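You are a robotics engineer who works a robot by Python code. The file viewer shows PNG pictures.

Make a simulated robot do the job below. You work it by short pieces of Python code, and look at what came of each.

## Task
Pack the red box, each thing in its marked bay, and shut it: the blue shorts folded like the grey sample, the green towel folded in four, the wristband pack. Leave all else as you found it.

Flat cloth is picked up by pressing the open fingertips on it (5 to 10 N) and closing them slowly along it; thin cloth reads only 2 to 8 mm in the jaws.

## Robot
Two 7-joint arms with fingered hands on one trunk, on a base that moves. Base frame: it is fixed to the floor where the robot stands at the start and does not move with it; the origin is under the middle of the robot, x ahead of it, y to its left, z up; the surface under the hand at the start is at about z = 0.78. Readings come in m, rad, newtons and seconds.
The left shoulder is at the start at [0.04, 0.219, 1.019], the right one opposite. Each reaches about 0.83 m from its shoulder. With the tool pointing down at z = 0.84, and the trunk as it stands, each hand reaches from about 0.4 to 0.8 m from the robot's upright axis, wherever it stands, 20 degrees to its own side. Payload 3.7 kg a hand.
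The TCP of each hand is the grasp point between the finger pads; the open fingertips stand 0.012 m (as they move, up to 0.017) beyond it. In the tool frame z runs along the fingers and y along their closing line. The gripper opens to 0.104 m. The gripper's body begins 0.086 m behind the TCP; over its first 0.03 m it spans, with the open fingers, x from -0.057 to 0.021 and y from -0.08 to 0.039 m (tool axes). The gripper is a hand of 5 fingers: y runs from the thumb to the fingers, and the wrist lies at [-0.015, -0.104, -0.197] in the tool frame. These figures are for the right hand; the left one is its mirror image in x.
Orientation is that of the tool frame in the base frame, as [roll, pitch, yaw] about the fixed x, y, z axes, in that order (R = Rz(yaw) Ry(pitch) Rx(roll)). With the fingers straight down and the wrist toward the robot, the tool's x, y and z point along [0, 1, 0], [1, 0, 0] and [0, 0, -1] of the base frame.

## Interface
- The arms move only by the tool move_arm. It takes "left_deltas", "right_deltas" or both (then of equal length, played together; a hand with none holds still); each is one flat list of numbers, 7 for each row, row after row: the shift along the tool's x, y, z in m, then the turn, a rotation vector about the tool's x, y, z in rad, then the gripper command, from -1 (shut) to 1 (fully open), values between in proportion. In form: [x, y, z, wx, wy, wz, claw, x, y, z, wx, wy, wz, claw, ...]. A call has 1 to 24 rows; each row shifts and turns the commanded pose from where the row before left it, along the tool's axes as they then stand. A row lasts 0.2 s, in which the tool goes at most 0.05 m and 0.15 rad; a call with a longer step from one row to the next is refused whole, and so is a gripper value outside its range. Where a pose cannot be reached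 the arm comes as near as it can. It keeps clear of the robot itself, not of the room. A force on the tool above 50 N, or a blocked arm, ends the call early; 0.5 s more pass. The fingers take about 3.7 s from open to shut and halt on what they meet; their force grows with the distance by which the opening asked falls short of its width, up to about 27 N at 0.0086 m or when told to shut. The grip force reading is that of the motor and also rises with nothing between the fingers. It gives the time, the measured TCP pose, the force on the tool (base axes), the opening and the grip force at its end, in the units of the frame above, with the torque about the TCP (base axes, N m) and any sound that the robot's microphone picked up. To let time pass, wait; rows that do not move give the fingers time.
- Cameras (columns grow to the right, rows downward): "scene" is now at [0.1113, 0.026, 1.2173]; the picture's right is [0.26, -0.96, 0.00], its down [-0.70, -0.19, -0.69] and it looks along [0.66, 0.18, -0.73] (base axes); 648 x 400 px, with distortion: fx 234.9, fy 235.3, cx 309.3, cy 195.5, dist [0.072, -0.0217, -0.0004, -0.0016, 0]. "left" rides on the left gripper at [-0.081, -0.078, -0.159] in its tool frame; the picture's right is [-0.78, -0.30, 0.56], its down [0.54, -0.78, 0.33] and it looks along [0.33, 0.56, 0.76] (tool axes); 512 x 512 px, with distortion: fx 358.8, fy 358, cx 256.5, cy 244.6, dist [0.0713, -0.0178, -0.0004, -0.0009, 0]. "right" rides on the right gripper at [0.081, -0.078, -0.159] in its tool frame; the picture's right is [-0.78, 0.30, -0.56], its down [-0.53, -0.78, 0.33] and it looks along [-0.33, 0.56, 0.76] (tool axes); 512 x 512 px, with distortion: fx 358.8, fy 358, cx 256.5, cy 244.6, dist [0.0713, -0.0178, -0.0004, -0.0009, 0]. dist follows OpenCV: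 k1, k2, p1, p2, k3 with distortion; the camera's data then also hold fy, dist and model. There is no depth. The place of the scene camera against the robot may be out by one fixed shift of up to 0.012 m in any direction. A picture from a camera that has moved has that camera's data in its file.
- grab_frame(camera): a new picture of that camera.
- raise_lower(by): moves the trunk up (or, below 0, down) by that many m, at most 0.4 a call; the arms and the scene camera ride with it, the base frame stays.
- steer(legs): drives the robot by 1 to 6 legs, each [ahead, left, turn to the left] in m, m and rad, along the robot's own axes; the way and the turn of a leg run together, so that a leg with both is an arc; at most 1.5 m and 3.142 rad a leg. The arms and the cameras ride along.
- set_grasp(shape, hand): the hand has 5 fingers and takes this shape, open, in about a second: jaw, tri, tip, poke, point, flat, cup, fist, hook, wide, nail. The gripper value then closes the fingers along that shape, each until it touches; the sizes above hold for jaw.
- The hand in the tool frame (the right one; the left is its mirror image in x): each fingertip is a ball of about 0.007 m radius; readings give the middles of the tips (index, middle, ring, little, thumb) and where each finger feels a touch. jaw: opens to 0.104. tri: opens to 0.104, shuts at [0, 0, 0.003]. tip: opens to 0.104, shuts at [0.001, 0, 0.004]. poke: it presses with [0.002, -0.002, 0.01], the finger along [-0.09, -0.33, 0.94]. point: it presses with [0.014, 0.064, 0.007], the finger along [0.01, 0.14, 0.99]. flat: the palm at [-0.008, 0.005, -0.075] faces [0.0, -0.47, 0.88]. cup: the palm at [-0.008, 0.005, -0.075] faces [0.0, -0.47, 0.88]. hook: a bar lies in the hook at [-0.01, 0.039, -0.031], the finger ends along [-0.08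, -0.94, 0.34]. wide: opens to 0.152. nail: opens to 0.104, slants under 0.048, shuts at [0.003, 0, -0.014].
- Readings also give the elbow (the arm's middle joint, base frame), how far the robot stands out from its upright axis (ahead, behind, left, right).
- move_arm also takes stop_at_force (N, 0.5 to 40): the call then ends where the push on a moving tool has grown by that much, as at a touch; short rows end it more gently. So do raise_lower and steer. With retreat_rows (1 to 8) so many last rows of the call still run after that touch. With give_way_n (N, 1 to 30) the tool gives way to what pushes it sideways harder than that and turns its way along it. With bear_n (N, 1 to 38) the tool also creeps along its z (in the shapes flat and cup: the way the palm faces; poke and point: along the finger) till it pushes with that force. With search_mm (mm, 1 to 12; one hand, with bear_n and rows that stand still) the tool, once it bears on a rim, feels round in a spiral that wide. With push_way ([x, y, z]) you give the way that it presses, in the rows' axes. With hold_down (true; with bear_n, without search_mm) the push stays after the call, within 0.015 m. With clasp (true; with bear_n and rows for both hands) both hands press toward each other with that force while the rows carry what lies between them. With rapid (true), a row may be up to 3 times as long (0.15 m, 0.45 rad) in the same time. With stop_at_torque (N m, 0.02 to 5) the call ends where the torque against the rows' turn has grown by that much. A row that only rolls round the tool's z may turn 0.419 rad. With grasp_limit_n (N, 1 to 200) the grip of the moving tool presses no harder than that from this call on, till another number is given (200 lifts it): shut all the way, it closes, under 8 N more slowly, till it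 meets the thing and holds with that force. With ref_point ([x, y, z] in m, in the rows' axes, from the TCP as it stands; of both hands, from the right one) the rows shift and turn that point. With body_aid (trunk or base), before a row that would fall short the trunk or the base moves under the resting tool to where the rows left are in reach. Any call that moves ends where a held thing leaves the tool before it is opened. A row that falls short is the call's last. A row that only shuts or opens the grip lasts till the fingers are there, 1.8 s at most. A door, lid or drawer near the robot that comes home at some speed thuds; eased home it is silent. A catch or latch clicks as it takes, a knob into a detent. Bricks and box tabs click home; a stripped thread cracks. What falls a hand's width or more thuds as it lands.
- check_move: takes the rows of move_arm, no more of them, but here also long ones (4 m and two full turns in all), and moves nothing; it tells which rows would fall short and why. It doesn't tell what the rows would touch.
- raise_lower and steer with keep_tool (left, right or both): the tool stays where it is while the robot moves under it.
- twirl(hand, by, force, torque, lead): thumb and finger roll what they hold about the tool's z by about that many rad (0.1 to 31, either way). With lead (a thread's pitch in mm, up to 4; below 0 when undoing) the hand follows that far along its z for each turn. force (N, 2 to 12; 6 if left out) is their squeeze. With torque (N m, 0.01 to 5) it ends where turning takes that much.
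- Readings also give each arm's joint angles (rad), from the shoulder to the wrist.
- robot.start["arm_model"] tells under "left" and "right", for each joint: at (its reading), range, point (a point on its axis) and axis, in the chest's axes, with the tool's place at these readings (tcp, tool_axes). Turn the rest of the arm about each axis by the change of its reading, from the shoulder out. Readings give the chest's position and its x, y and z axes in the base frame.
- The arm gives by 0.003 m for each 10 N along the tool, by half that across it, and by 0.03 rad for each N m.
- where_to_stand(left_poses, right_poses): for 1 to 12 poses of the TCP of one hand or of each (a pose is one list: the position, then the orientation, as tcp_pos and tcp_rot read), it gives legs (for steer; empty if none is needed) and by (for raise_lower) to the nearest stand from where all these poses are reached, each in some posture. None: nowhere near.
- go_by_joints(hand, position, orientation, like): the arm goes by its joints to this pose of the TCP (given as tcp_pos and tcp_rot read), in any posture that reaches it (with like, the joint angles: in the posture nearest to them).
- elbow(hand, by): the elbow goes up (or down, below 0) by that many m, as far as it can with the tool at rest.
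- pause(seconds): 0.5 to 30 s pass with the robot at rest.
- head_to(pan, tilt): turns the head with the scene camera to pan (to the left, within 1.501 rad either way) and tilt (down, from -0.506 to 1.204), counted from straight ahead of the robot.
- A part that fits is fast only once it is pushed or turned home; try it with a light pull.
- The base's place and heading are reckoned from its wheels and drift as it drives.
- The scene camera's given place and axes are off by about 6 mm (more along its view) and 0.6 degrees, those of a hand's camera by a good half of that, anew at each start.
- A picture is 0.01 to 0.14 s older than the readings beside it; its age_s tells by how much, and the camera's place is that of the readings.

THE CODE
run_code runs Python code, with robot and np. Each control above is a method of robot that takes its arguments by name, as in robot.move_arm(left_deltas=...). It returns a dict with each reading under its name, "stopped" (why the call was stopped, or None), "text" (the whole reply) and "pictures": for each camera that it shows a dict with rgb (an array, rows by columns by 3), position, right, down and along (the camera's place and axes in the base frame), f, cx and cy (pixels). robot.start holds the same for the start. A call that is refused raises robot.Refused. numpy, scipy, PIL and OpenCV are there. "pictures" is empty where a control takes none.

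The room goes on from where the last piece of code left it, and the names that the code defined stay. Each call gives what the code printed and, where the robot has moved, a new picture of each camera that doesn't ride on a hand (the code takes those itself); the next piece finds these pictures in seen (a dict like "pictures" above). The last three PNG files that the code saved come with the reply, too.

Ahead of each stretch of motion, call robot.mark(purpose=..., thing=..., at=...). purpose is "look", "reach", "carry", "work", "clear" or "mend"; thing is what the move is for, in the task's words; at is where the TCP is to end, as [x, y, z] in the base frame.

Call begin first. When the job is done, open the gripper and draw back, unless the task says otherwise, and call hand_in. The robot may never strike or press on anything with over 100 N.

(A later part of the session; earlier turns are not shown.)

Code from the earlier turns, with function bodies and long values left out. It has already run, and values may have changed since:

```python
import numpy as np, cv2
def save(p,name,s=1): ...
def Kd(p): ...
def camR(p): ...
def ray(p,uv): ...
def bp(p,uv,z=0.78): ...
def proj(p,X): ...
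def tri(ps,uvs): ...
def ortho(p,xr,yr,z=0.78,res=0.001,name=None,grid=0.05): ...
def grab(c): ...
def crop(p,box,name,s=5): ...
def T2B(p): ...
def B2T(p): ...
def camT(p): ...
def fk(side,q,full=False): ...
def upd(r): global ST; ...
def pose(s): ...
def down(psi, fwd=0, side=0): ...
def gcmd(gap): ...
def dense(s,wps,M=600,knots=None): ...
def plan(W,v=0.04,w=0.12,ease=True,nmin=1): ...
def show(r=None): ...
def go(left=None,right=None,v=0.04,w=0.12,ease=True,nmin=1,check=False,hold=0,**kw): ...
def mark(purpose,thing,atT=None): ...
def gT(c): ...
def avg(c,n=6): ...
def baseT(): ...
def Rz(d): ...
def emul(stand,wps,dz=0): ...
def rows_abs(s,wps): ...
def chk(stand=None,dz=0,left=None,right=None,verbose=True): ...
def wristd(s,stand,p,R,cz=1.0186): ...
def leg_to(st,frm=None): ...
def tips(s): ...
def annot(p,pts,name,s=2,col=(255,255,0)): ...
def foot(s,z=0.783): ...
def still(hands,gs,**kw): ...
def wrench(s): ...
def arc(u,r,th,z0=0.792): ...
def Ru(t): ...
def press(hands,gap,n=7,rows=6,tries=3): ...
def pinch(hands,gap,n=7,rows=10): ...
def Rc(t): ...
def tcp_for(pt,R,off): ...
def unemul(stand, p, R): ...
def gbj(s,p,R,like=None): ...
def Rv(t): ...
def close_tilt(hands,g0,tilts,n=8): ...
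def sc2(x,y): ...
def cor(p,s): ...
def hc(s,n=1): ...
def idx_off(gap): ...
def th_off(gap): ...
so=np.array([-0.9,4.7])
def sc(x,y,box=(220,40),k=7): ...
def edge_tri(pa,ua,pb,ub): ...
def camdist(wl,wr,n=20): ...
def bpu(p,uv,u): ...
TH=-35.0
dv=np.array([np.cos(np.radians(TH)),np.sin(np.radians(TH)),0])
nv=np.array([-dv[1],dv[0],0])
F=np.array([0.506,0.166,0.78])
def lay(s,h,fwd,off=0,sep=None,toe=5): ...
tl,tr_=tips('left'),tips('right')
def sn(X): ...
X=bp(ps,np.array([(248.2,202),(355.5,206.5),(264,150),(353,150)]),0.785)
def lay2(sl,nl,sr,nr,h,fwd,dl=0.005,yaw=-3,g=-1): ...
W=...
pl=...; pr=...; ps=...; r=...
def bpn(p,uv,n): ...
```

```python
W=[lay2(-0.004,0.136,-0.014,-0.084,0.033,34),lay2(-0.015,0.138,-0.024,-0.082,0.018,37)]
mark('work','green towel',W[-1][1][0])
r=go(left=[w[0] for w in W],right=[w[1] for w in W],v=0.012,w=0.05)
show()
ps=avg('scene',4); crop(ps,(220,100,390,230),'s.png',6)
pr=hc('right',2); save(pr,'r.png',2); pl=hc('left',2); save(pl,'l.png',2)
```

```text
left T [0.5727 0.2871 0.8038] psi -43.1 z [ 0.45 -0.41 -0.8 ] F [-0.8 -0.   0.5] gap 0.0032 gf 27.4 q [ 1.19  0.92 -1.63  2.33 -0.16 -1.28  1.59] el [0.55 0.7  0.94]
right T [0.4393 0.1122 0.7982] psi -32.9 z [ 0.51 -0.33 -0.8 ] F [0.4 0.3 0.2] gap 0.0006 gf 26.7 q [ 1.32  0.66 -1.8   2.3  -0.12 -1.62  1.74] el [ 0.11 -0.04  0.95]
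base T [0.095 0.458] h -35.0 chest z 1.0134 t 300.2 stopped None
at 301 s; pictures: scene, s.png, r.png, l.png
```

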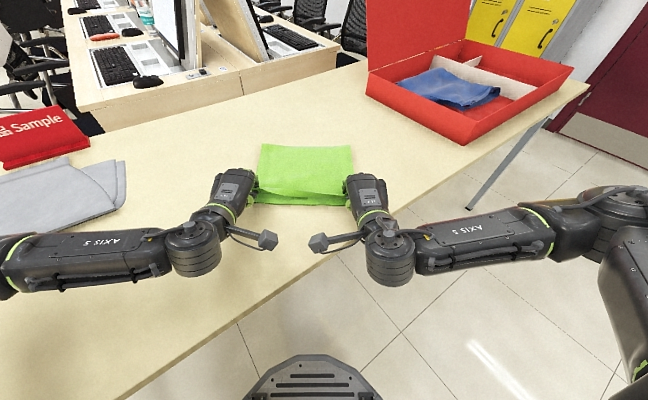

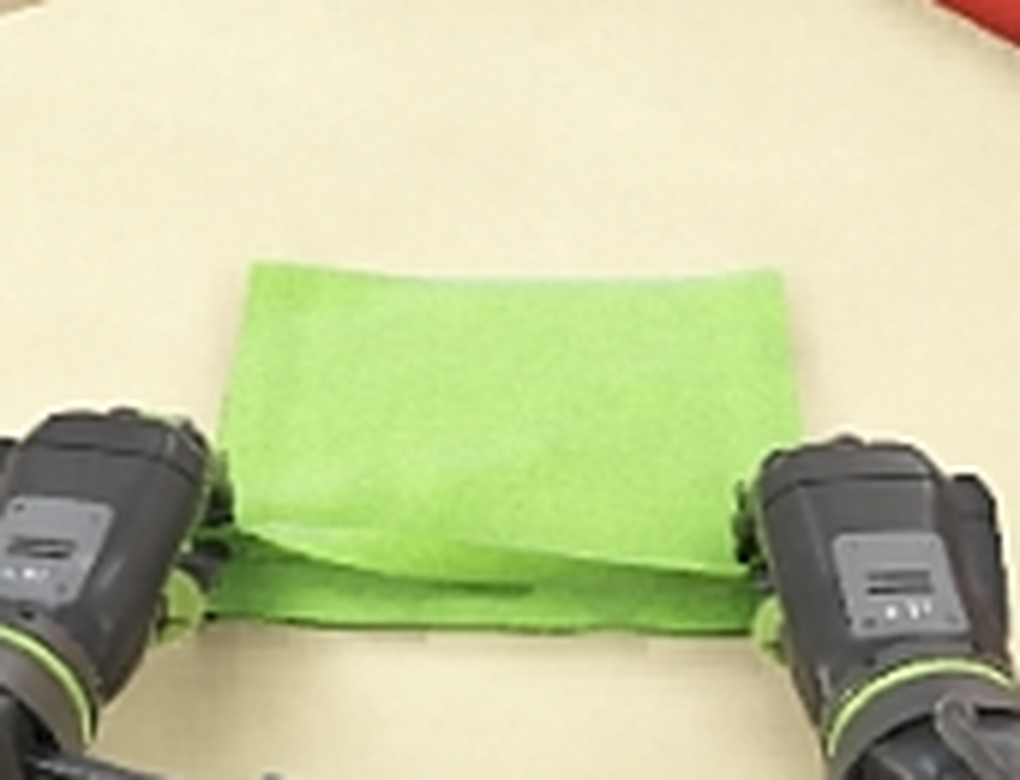

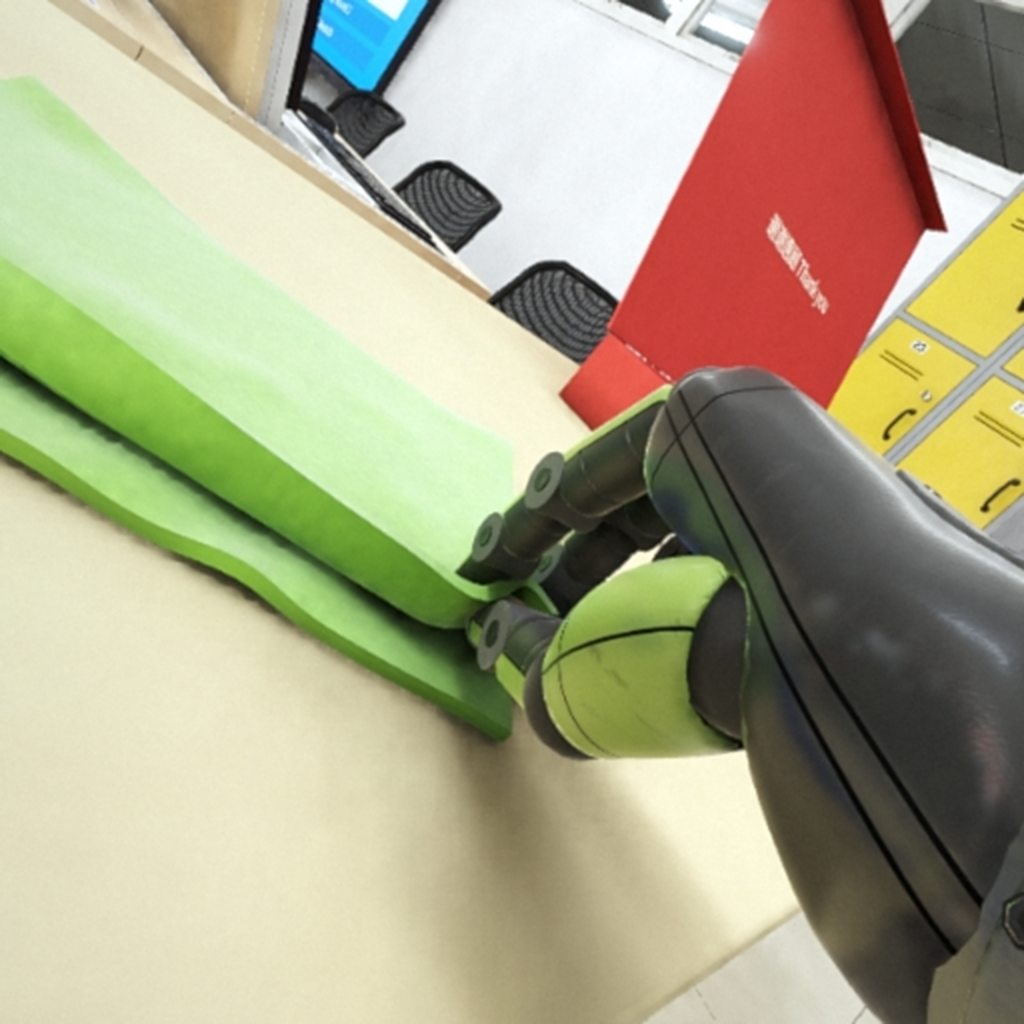

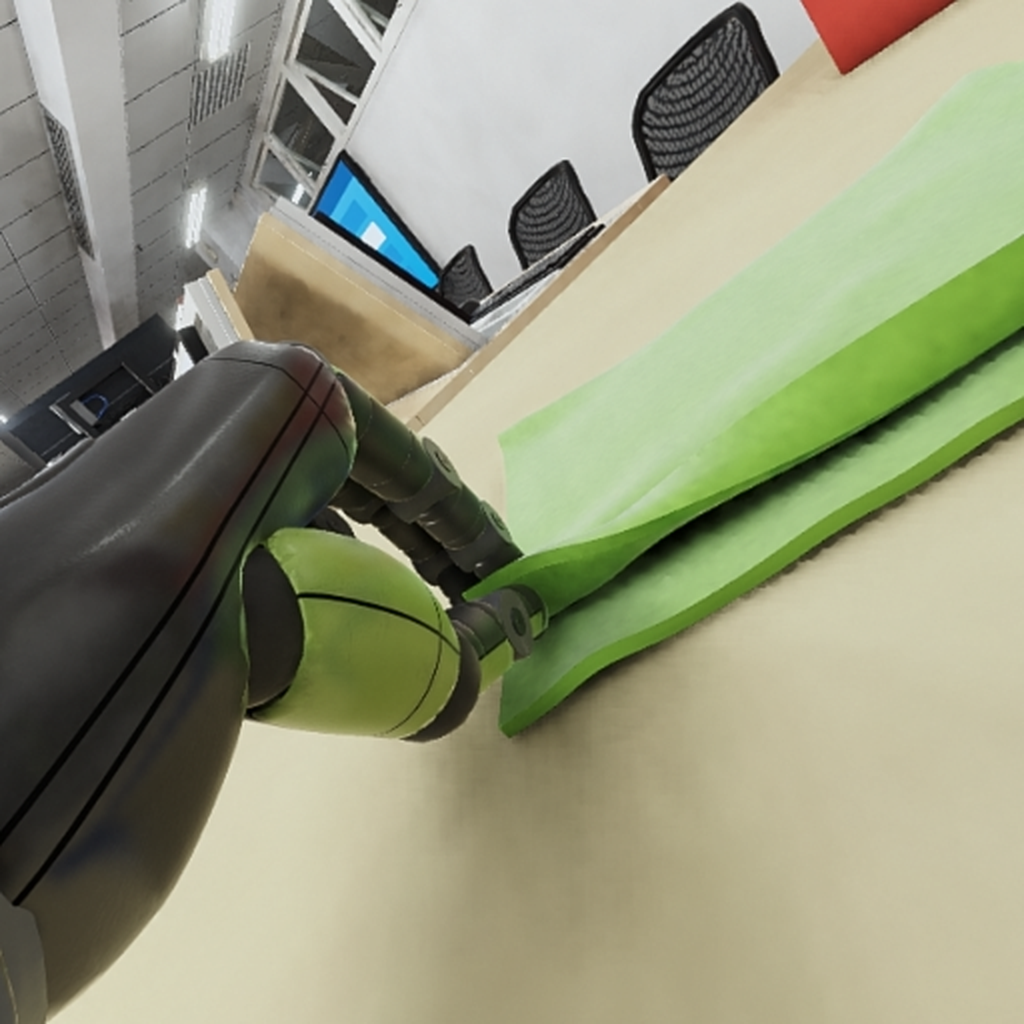

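```python
def rel(side):
    p,R=pose(side); y=R[:,1]; psi=TH-3+(-5 if side=='left' else 5); sg=1 if side=='left' else -1
    return [(p+y*0.007,R,gcmd(0.016)),
            (p+y*0.010-dv*0.02,R,gcmd(0.022)),
            (p+y*0.010-dv*0.042+[0,0,0.012],down(psi,32),gcmd(0.028)),
            (p-dv*0.01+[0,0,0.075]-nv*sg*0.004,down(psi-sg*3,15),gcmd(0.04)),
            (p+dv*0.045+[0,0,0.125]-nv*sg*0.008,down(psi-sg*6,0),gcmd(0.045))]
wl,wr=rel('left'),rel('right')
print(camdist(wl,wr).min(1))
mark('clear','green towel',wr[-1][0])
r=go(left=wl[:1],right=wr[:1],nmin=4,ease=False)
r=go(left=wl[1:],right=wr[1:],v=0.025,w=0.1)
show()
ps=avg('scene',4); crop(ps,(220,100,390,230),'s.png',6)
pr=hc('right',2); save(pr,'r.png',2); pl=hc('left',2); save(pl,'l.png',2)
```

```text
[0.075 0.204]
left T [0.6055 0.255  0.9278] psi -49.1 z [ 0.   -0.01 -1.  ] F [-0.1  0.4 -0.3] gap 0.0433 gf 0.1 q [ 1.69  0.71 -1.37  1.8   1.24 -1.38  0.86] el [0.57 0.63 1.05]
right T [0.4814 0.0927 0.9218] psi -26.9 z [ 0.  0. -1.] F [0.3 0.4 0.1] gap 0.0443 gf 0.1 q [ 1.68  0.57 -1.36  1.8   1.15 -1.5   1.07] el [ 0.14 -0.03  1.05]
base T [0.095 0.458] h -35.0 chest z 1.0155 t 304.8 stopped None
at 305 s; pictures: scene, s.png, r.png, l.png
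```

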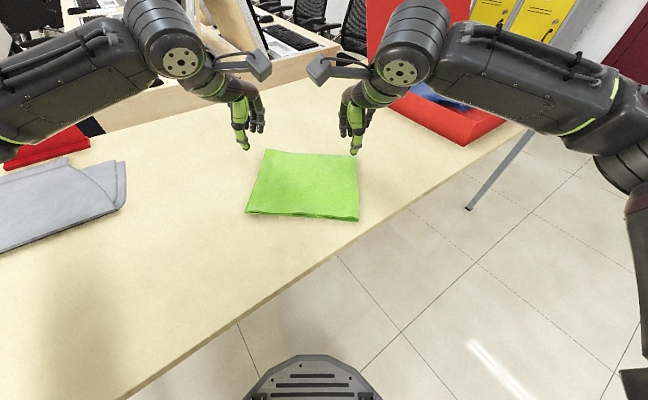

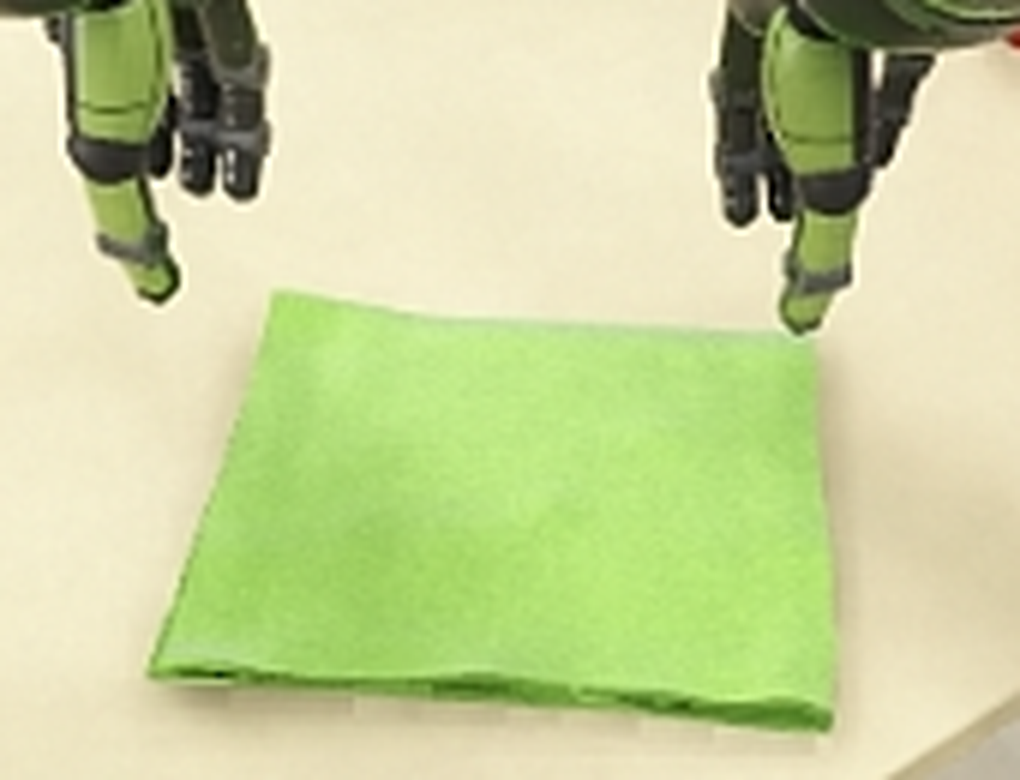

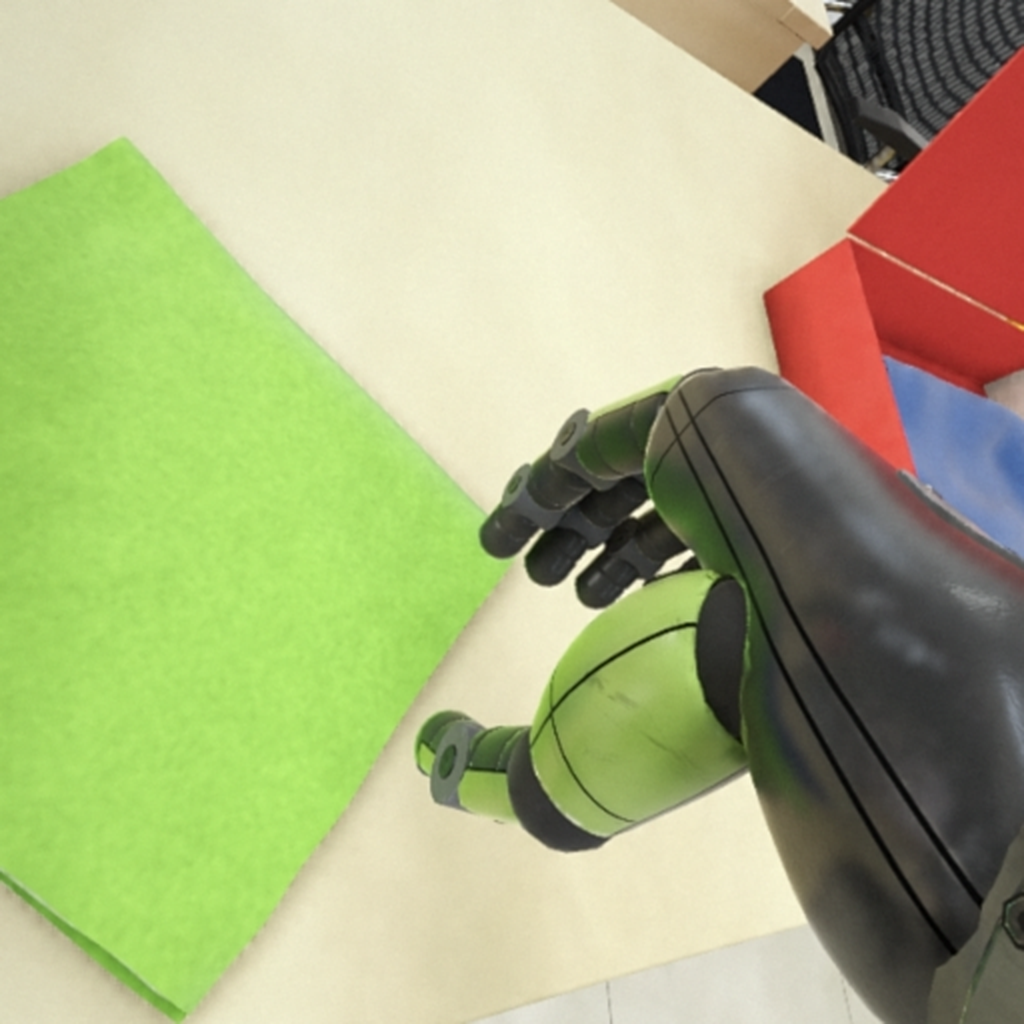

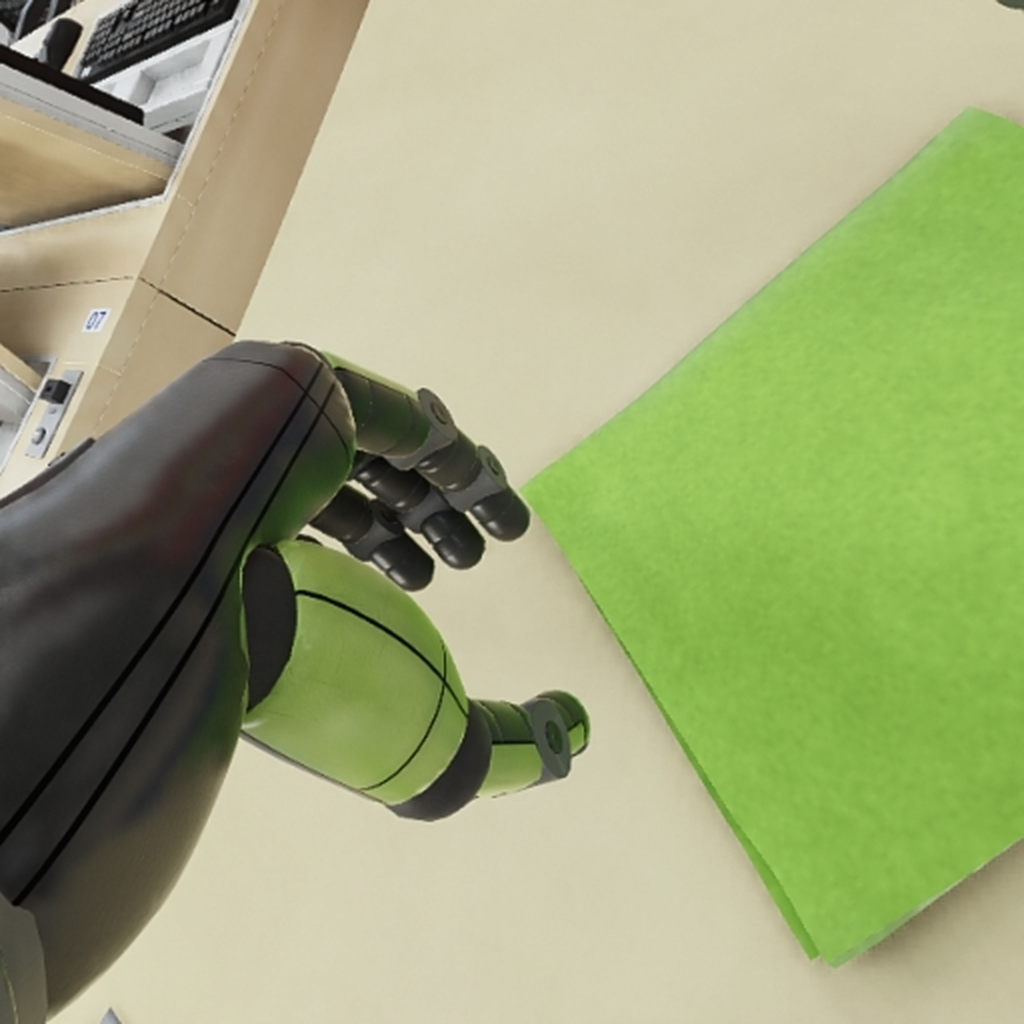

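```python
cS=bp(ps,np.array([(220+150/6,100+672/6),(220+275/6,100+290/6),(220+815/6,100+335/6),(220+832/6,100+722/6)])-so,0.79); print('scene',cS.round(3))
print('L: near-left bottom',bp(pl,[(407,479)],0.79).round(3),'top',bp(pl,[(418,483)],0.797).round(3),'far-left',bp(pl,[(261,244),(484,53)],0.803).round(3))
print('R: near-right bottom',bp(pr,[(91,510)],0.786).round(3),'far',bp(pr,[(62,68),(258,278)],0.798).round(3))
print(tri([pl,pr],[(261,244),(62,68)]))
```

```text
scene [[ 0.545  0.322  0.79 ]
 [ 0.729  0.17   0.79 ]
 [ 0.552 -0.023  0.79 ]
 [ 0.38   0.126  0.79 ]]
L: near-left bottom [[0.547 0.331 0.79 ]] top [[0.54  0.328 0.797]] far-left [[0.712 0.187 0.803]
 [0.548 0.002 0.803]]
R: near-right bottom [[0.382 0.134 0.786]] far [[ 0.717  0.18   0.798]
 [ 0.542 -0.005  0.798]]
(array([0.7316798 , 0.17982143, 0.77993051]), [0.0014600968291048587, 0.0014600968291048327])
at 305 s; pictures: none, as the robot has not moved
```

```python
K1,K2,K3,K4=[np.array(k+(0.78,)) for k in ((0.544,0.328),(0.717,0.183),(0.545,-0.003),(0.382,0.133))]
PS2=50.2; e2=np.array([np.cos(np.radians(PS2)),np.sin(np.radians(PS2)),0]); m2=np.array([-e2[1],e2[0],0])
EL=K1-0.02*m2; ER=K2+0.03*m2; print(np.linalg.norm(EL-ER))
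def f2(s,h,fwd,toe=14,g=-1): return (EL+e2*s+[0,0,h+0.005],down(PS2-toe,fwd),g),(ER+e2*s+[0,0,h],down(PS2+toe,fwd),g)
path2=[(-0.01,0.05,-5),(-0.01,0.012,-12),(-0.04,0.07,-8),(-0.12,0.125,0),(-0.19,0.08,15),(-0.228,0.03,28),(-0.26,0.04,28)]
W=[f2(*p) for p in path2]
for st in [(0.16,-0.12,30),(0.16,-0.16,35),(0.15,-0.17,40),(0.17,-0.19,42),(0.14,-0.12,35),(0.17,-0.17,45),(0.12,-0.1,30)]:
    for dz in (0,0.06):
        print(st,dz,[wristd('left',st,w[0][0],w[0][1],1.015+dz)[0] for w in (W[1],W[-1])],[wristd('right',st,w[1][0],w[1][1],1.015+dz)[0] for w in (W[1],W[-1])])
        print('   ',chk(st,dz,left=[(w[0][0],w[0][1]) for w in W],right=[(w[1][0],w[1][1]) for w in W],verbose=False)[:330])
```

```text
0.17573020343498208
(0.16, -0.12, 30) 0 [np.float64(0.454), np.float64(0.178)] [np.float64(0.562), np.float64(0.209)]
    left hand would fall short: row 5, 6, 7 (row 5: joint 4 at its end (1 is at the shoulder); short by 0.006 m and 0.017 rad; the last pose is in reach with the trunk moved by 0.15 m; with body_aid the robot looks for a place from which the rows are in reach)
right hand would fall short: row 7 (row 7: joint 4 at its end (1 is at th
(0.16, -0.12, 30) 0.06 [np.float64(0.458), np.float64(0.208)] [np.float64(0.566), np.float64(0.236)]
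    left hand would fall short: row 5, 6, 7 (row 5: joint 4 at its end (1 is at the shoulder); short by 0.004 m and 0.017 rad; the last pose is in reach with the trunk moved by 0.1 m; with body_aid the robot looks for a place from which the rows are in reach)
(0.16, -0.16, 35) 0 [np.float64(0.491), np.float64(0.182)] [np.float64(0.574), np.float64(0.216)]
    left hand would fall short: row 6, 7 (row 6: joint 4 at its end (1 is at the shoulder); short by 0.046 m and 0.157 rad; the last pose is in reach with the trunk moved by 0.1 m; with body_aid the robot looks for a place from which the rows are in reach)
right hand would fall short: row 7 (row 7: joint 4 at its end (1 is at the sh
(0.16, -0.16, 35) 0.06 [np.float64(0.495), np.float64(0.211)] [np.float64(0.578), np.float64(0.242)]
    left hand would fall short: row 7 (row 7: joint 4 at its end (1 is at the shoulder); short by 0.032 m and 0.0 rad; the last pose is in reach with the trunk moved by 0.05 m; with body_aid the robot looks for a place from which the rows are in reach)
(0.15, -0.17, 40) 0 [np.float64(0.524), np.float64(0.206)] [np.float64(0.568), np.float64(0.211)]
    left hand would fall short: row 7 (row 7: joint 4 at its end (1 is at the shoulder); short by 0.034 m and 0.0 rad; the last pose is in reach with the trunk moved by 0.1 m; with body_aid the robot looks for a place from which the rows are in reach)
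right hand would fall short: row 7 (row 7: joint 4 at its end (1 is at the shoulde
(0.15, -0.17, 40) 0.06 [np.float64(0.528), np.float64(0.232)] [np.float64(0.573), np.float64(0.238)]
    every row is in reach
(0.17, -0.19, 42) 0 [np.float64(0.525), np.float64(0.194)] [np.float64(0.565), np.float64(0.206)]
    left hand would fall short: row 6, 7 (row 6: joint 4 at its end (1 is at the shoulder); short by 0.019 m and 0.07 rad; the last pose is in reach with the trunk moved by 0.1 m; with body_aid the robot looks for a place from which the rows are in reach)
right hand would fall short: row 7 (row 7: joint 4 at its end (1 is at the sho
(0.17, -0.19, 42) 0.06 [np.float64(0.529), np.float64(0.222)] [np.float64(0.569), np.float64(0.233)]
    left hand would fall short: row 7 (row 7: joint 4 at its end (1 is at the shoulder); short by 0.012 m and 0.0 rad; the last pose is in reach with the trunk moved by 0.05 m; with body_aid the robot looks for a place from which the rows are in reach)
(0.14, -0.12, 35) 0 [np.float64(0.491), np.float64(0.209)] [np.float64(0.556), np.float64(0.206)]
    left hand would fall short: row 6, 7 (row 6: joint 4 at its end (1 is at the shoulder); short by 0.016 m and 0.052 rad; the last pose is in reach with the trunk moved by 0.05 m; with body_aid the robot looks for a place from which the rows are in reach)
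right hand would fall short: row 7 (row 7: joint 4 at its end (1 is at the s
(0.14, -0.12, 35) 0.06 [np.float64(0.495), np.float64(0.235)] [np.float64(0.56), np.float64(0.234)]
    every row is in reach
(0.17, -0.17, 45) 0 [np.float64(0.527), np.float64(0.203)] [np.float64(0.537), np.float64(0.18)]
    left hand would fall short: row 6, 7 (row 6: joint 4 at its end (1 is at the shoulder); short by 0.006 m and 0.017 rad; the last pose is in reach with the trunk moved by 0.1 m; with body_aid the robot looks for a place from which the rows are in reach)
right hand would fall short: row 6, 7 (row 6: joint 4 at its end (1 is at the
(0.17, -0.17, 45) 0.06 [np.float64(0.53), np.float64(0.229)] [np.float64(0.541), np.float64(0.211)]
    right hand would fall short: row 7 (row 7: joint 4 at its end (1 is at the shoulder); short by 0.023 m and 0.0 rad; the last pose is in reach with the trunk moved by 0.05 m; with body_aid the robot looks for a place from which the rows are in reach)
(0.12, -0.1, 30) 0 [np.float64(0.482), np.float64(0.221)] [np.float64(0.575), np.float64(0.231)]
    left hand would fall short: row 7 (row 7: joint 4, 6 at its end (1 is at the shoulder); short by 0.022 m and 0.0 rad; the last pose is in reach with the trunk moved by 0.05 m; with body_aid the robot looks for a place from which the rows are in reach)
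(0.12, -0.1, 30) 0.06 [np.float64(0.487), np.float64(0.245)] [np.float64(0.579), np.float64(0.256)]
    every row is in reach
at 305 s; pictures: scene
```

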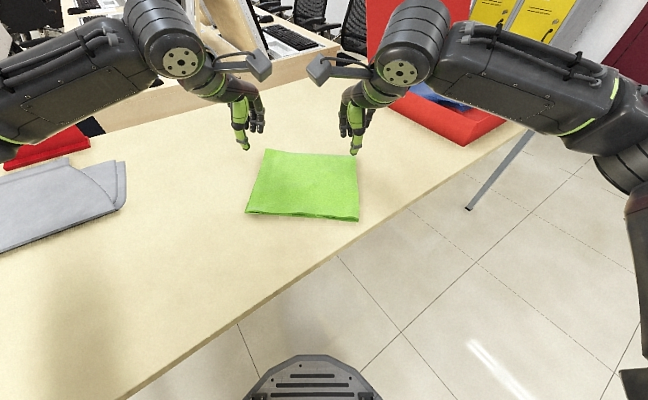

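```python
st=(0.135,-0.135,37)
path2=[(-0.01,0.05,-5),(-0.01,0.010,-15),(-0.04,0.07,-8),(-0.12,0.125,0),(-0.19,0.08,15),(-0.228,0.03,28),(-0.265,0.04,28)]
W=[f2(*p) for p in path2]
t=chk(st,0.08,left=[(w[0][0],w[0][1]) for w in W],right=[(w[1][0],w[1][1]) for w in W])
print([wristd('left',st,w[0][0],w[0][1],1.095)[0] for w in (W[1],W[-1])],[wristd('right',st,w[1][0],w[1][1],1.095)[0] for w in (W[1],W[-1])])
if 'every row is in reach' in t:
    mark('reach','green towel',(0.6,0.15,1.0))
    upd(robot.raise_lower(by=0.08))
    upd(robot.steer(legs=[leg_to(st)]))
    show()
    ps=avg('scene',4); save(ps,'s.png',2)
    pr=hc('right',2); save(pr,'r.png',2); pl=hc('left',2); save(pl,'l.png',2)
```

```text
(0.135, -0.135, 37) every row is in reach
[np.float64(0.527), np.float64(0.249)] [np.float64(0.581), np.float64(0.245)]
left T [0.4821 0.308  1.0073] psi 24.7 z [ 0. -0. -1.] F [-0.4  0.3 -0.4] gap 0.0435 gf 0.0 q [ 1.72  0.71 -1.4   1.8   1.25 -1.37  0.86] el [0.11 0.38 1.13]
right T [0.604  0.1429 1.0014] psi 47.0 z [ 0. -0. -1.] F [-0.1  0.5  0. ] gap 0.0443 gf 0.1 q [ 1.7   0.57 -1.39  1.8   1.16 -1.49  1.08] el [ 0.63 -0.22  1.13]
base T [ 0.144 -0.127] h 38.8 chest z 1.094 t 310.2 stopped None
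at 310 s; pictures: scene, s.png, r.png, l.png
```

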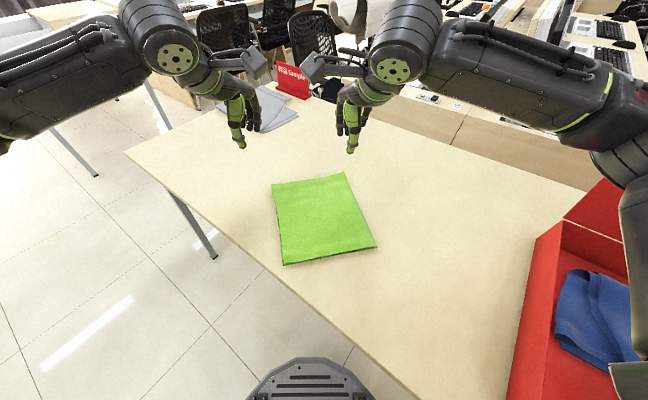

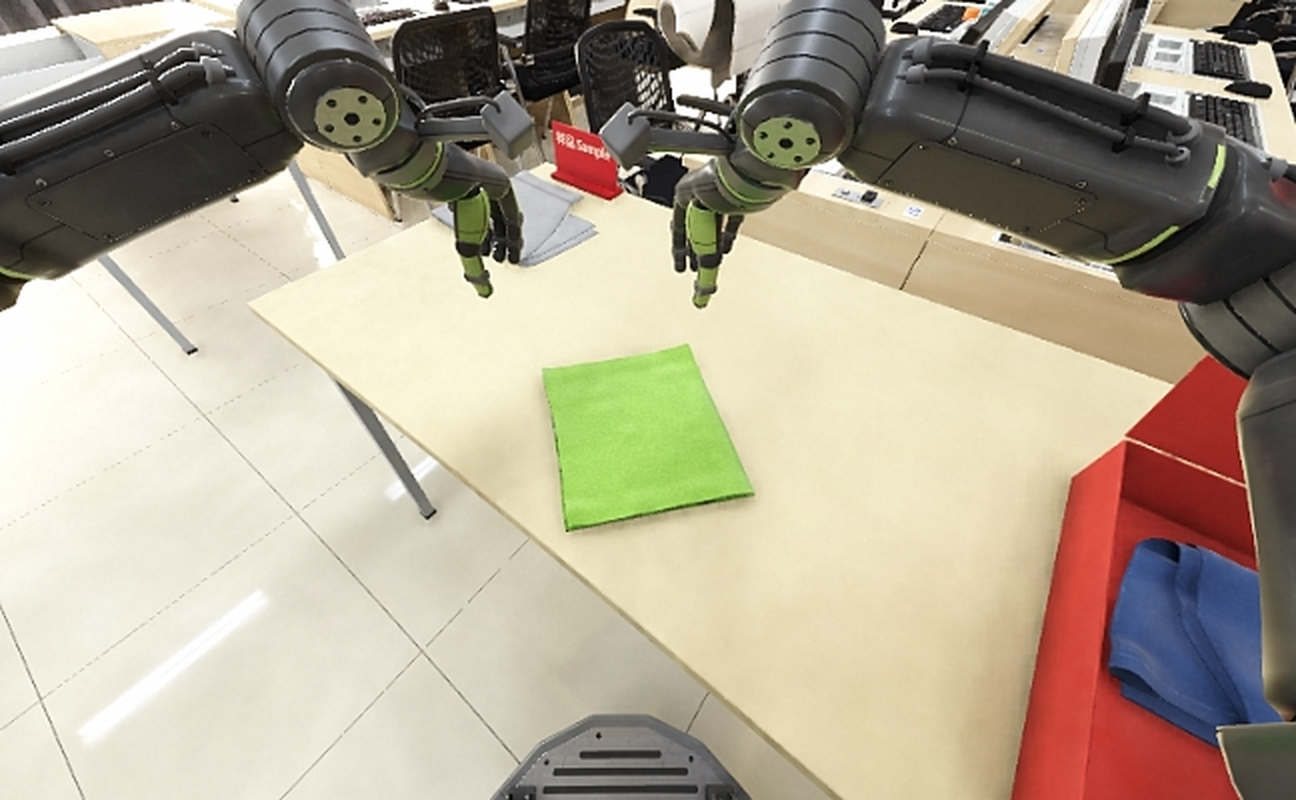

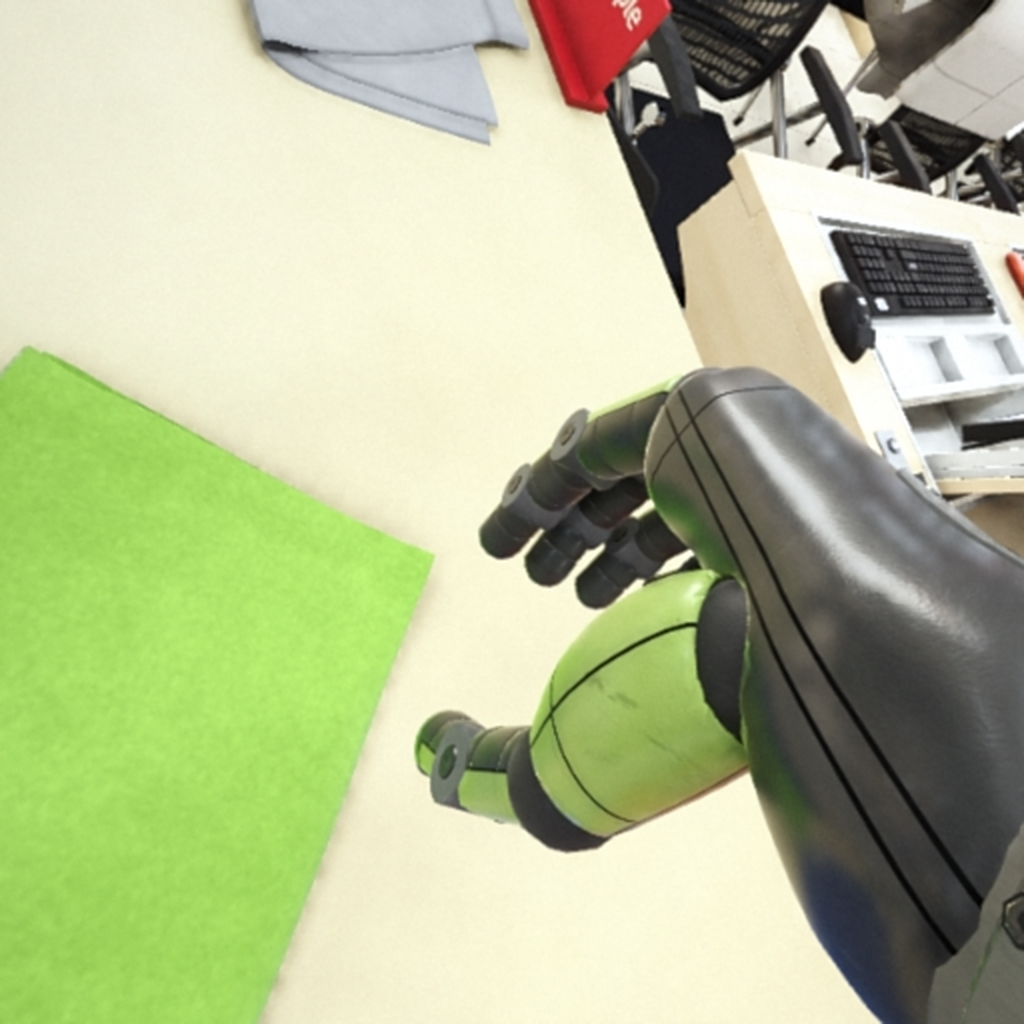

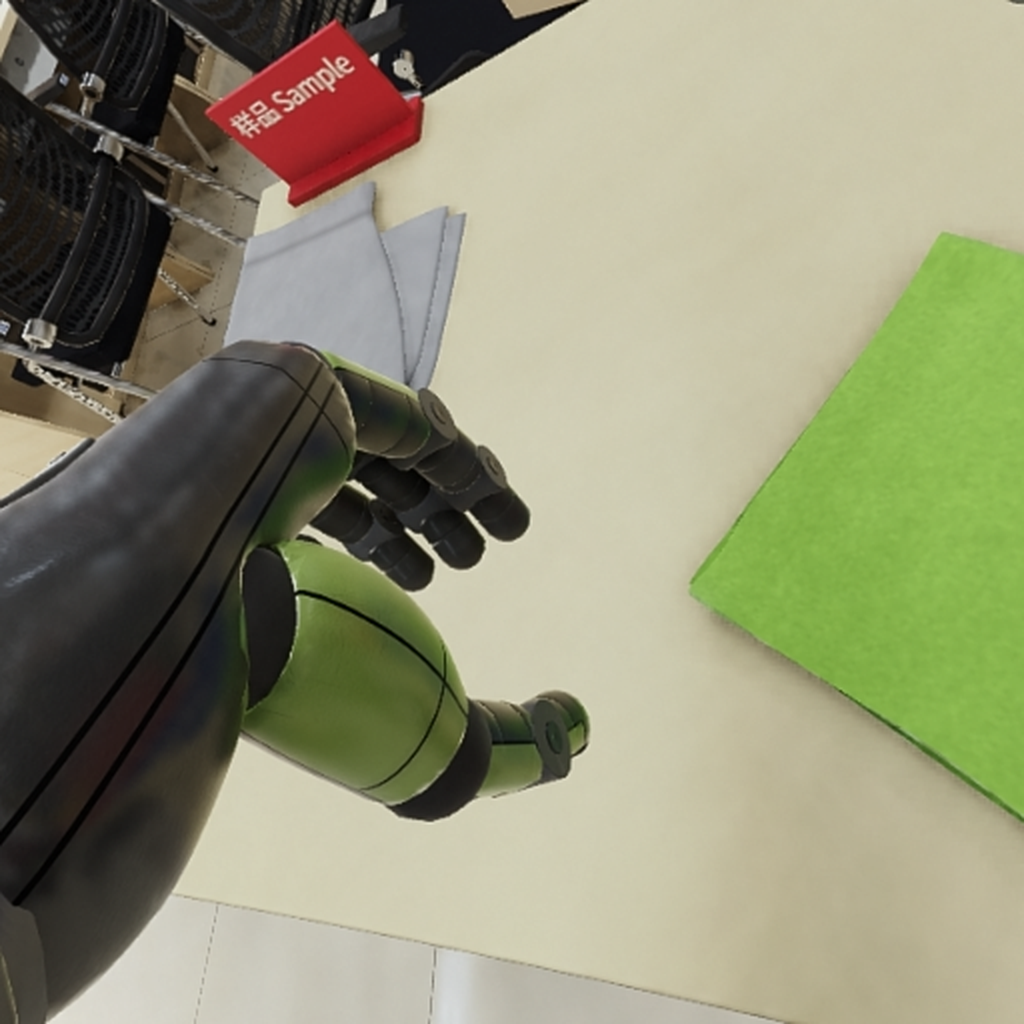

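```python
print('scene',bp(ps,np.array([(271,184),(344,172),(377,247),(283,265)])-so,0.79).round(3))
print('scene raw',bp(ps,np.array([(271,184),(344,172),(377,247),(283,265)]),0.79).round(3))
print('L',bp(pl,[(345,295),(471,116)],0.797).round(3))
print('R',bp(pr,[(14,173),(217,277)],0.794).round(3), bp(pr,[(135,500)],0.79).round(3))
print(tri([pl,pr],[(345,295),(14,173)]),tri([pl,pr],[(471,116),(217,277)]))
crop(ps,(255,160,395,280),'s.png',7)
```

```text
scene [[0.553 0.349 0.79 ]
 [0.736 0.209 0.79 ]
 [0.562 0.001 0.79 ]
 [0.386 0.144 0.79 ]]
scene raw [[ 0.538  0.338  0.79 ]
 [ 0.716  0.199  0.79 ]
 [ 0.549 -0.004  0.79 ]
 [ 0.377  0.138  0.79 ]]
L [[0.539 0.338 0.797]
 [0.716 0.2   0.797]]
R [[0.545 0.338 0.794]
 [0.721 0.198 0.794]] [[0.581 0.027 0.79 ]]
(array([0.5465976 , 0.34798623, 0.77385889]), [0.0013029510136716637, 0.0013029510136717895]) (array([0.73057751, 0.19969123, 0.77808475]), [0.00041977902014589706, 0.0004197790201460324])
at 310 s; pictures: s.png
```

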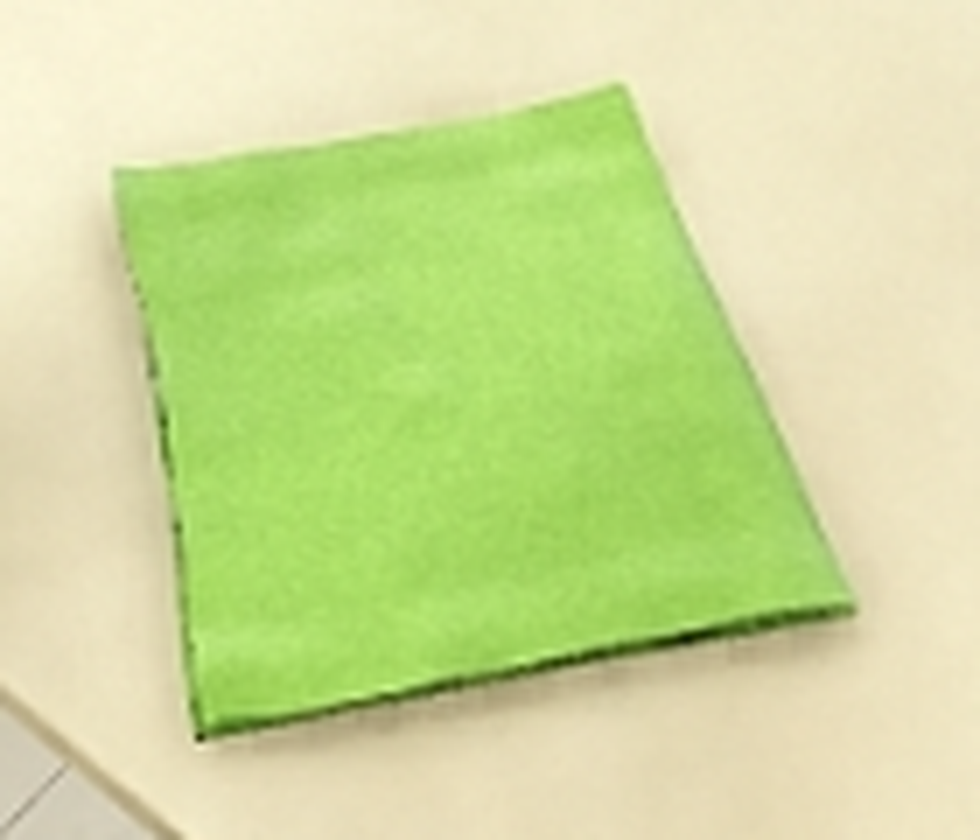

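```python
K1,K2,K3,K4=[np.array(k+(0.78,)) for k in ((0.541,0.340),(0.721,0.199),(0.553,0.0),(0.379,0.139))]
PS2=51.5; e2=np.array([np.cos(np.radians(PS2)),np.sin(np.radians(PS2)),0]); m2=np.array([-e2[1],e2[0],0])
EL=K1-0.021*m2; ER=K2+0.031*m2; print(np.linalg.norm(EL-ER))
g43=gcmd(0.043)
W=[f2(-0.03,0.10,-5,g=g43),f2(-0.016,0.04,-7,g=g43)]
wl,wr=[w[0] for w in W],[w[1] for w in W]
print(camdist(wl,wr).min(1))
r=go(left=wl,right=wr,check=True)
if 'every row is in reach' in r['text']:
    mark('reach','green towel',wr[-1][0])
    go(left=wl,right=wr,v=0.035,w=0.1); show()
    pr=hc('right',2); pl=hc('left',2)
    annot(pr,foot('right',0.785),'r.png',2); annot(pl,foot('left',0.79),'l.png',2)
```

```text
0.17665225917623792
[0.048 0.177]
7 rows; every row is in reach
left fingertips at the last pose, as now bent (base frame): [[0.488, 0.444, 0.818], [0.476, 0.456, 0.818], [0.463, 0.467, 0.822], [0.454, 0.479, 0.834], [0.446, 0.403, 0.826]]
right fingertips at the last pose, as now bent (base frame): [[0.625, 0.381, 0.813], [0.642, 0.378, 0.813], [0.658, 0.375, 0.817], [0.673, 0.376, 0.829], [0.619, 0.322, 0.821]]
left T [0.5478 0.3134 0.8257] psi 37.4 z [-0.1  -0.07 -0.99] F [-0.3  0.1 -0.2] gap 0.043 gf 0.1 q [ 1.45  0.46 -1.57  1.45  1.01 -1.22  1.07] el [0.19 0.35 1.06]
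right T [0.6868 0.2057 0.821 ] psi 65.4 z [-0.05 -0.11 -0.99] F [-0.2  0.3  0.2] gap 0.0437 gf 0.0 q [ 1.4   0.39 -1.46  1.17  1.23 -1.04  0.36] el [ 0.61 -0.16  1.04]
base T [ 0.144 -0.127] h 38.8 chest z 1.094 t 313.2 stopped None
at 313 s; pictures: scene, r.png, l.png
```

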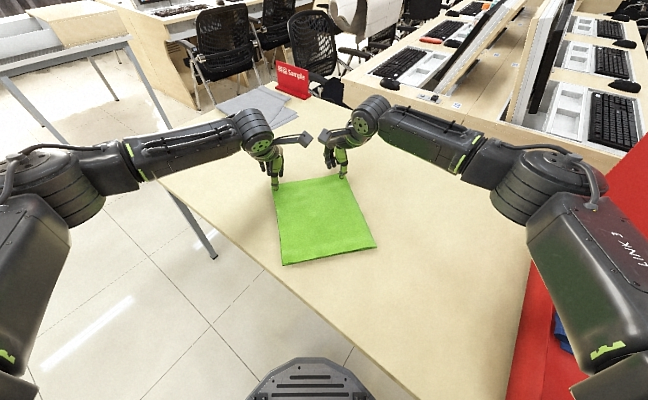

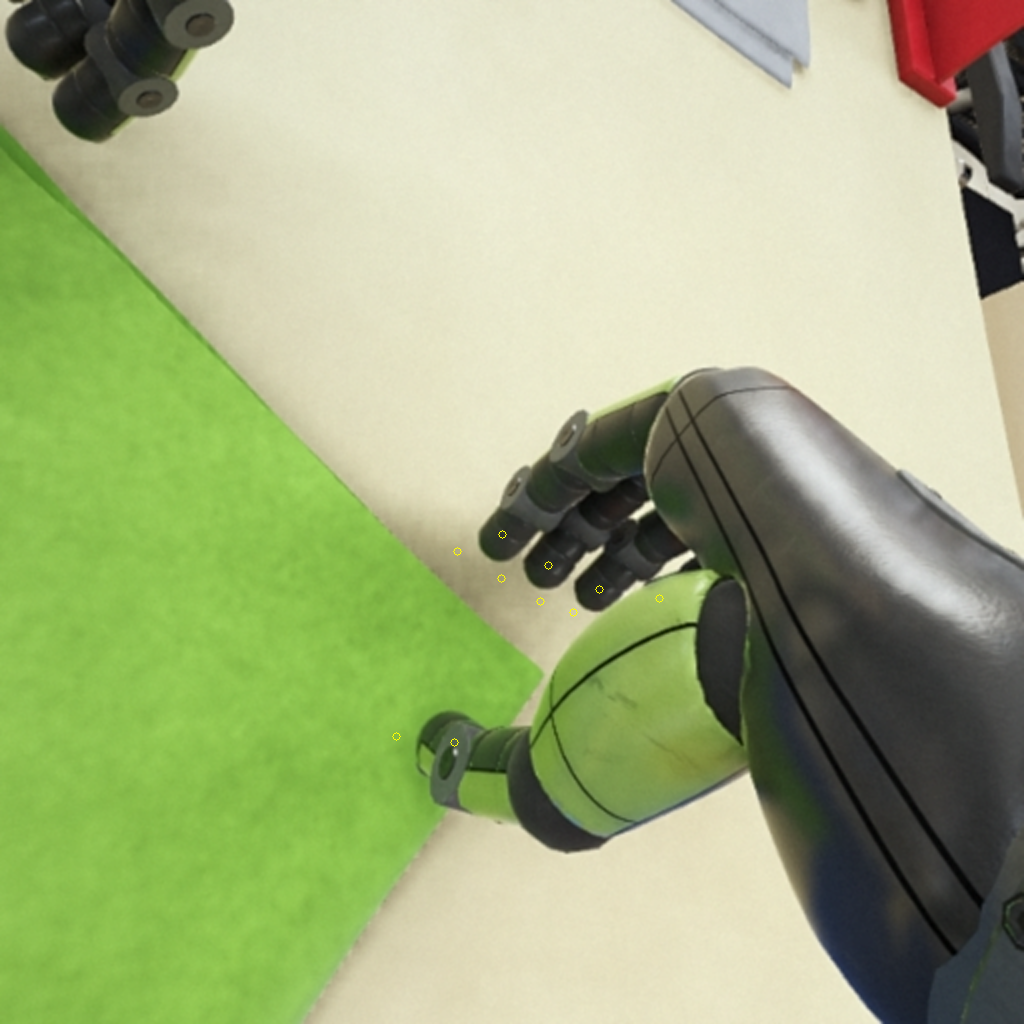

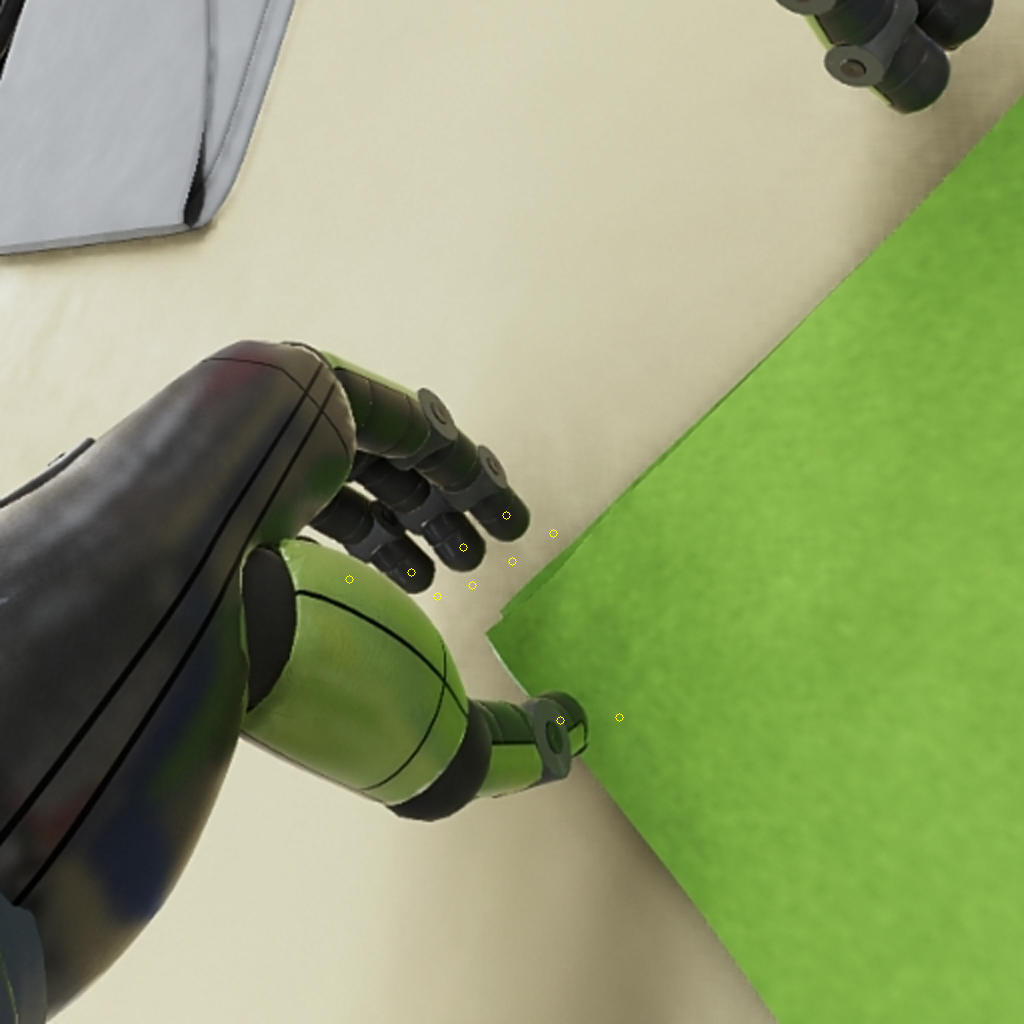

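```python
def em(X):
    X=np.atleast_2d(X)-K1; return np.c_[X@e2,X@m2,X[:,2]].round(4)
print('L edge',em(bp(pl,[(251,306),(285,272),(350,207)],0.79)).tolist(),'top corner',em(bp(pl,[(243,317)],0.797)).tolist(),'side',em(bp(pl,[(300,390)],0.795)))
print('L tips',em(tips('left')).tolist())
print('R edge',em(bp(pr,[(271,337),(220,288),(135,205)],0.793)).tolist(),'spine',em(bp(pr,[(205,425)],0.788)))
print('R tips',em(tips('right')).tolist())
crop(gT('scene'),(280,115,350,165),'s.png',12)
for toe in (14,17,20):
    for fw in (-7,-12,0,28):
        a,b=f2(0,0,fw,toe); print(toe,fw,np.linalg.norm(a[0]+a[1]@[-0.081,-0.078,-0.159]-b[0]-b[1]@[0.081,-0.078,-0.159]).round(3),end='; ')
```

```text
L edge [[0.0033, -0.0047, 0.01], [0.0027, -0.0368, 0.01], [0.002, -0.0928, 0.01]] top corner [[-0.0015, 0.0012, 0.017]] side [[-0.0561 -0.0016  0.015 ]]
L tips [[0.0101, -0.0346, 0.0383], [0.0138, -0.0179, 0.0379], [0.0187, -0.0013, 0.0422], [0.0257, 0.0114, 0.0532], [-0.0459, -0.0152, 0.0461]]
R edge [[-0.0015, -0.2296, 0.013], [-0.0024, -0.1835, 0.013], [-0.0028, -0.1149, 0.013]] spine [[-0.0632 -0.2271  0.008 ]]
R tips [[0.0114, -0.1844, 0.0337], [0.0158, -0.2018, 0.033], [0.0202, -0.2178, 0.0377], [0.0265, -0.2303, 0.0486], [-0.0433, -0.205, 0.0422]]
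14 -7 0.048; 14 -12 0.041; 14 0 0.057; 14 28 0.089; 17 -7 0.056; 17 -12 0.047; 17 0 0.068; 17 28 0.106; 20 -7 0.064; 20 -12 0.054; 20 0 0.078; 20 28 0.123;
at 313 s; pictures: s.png
```

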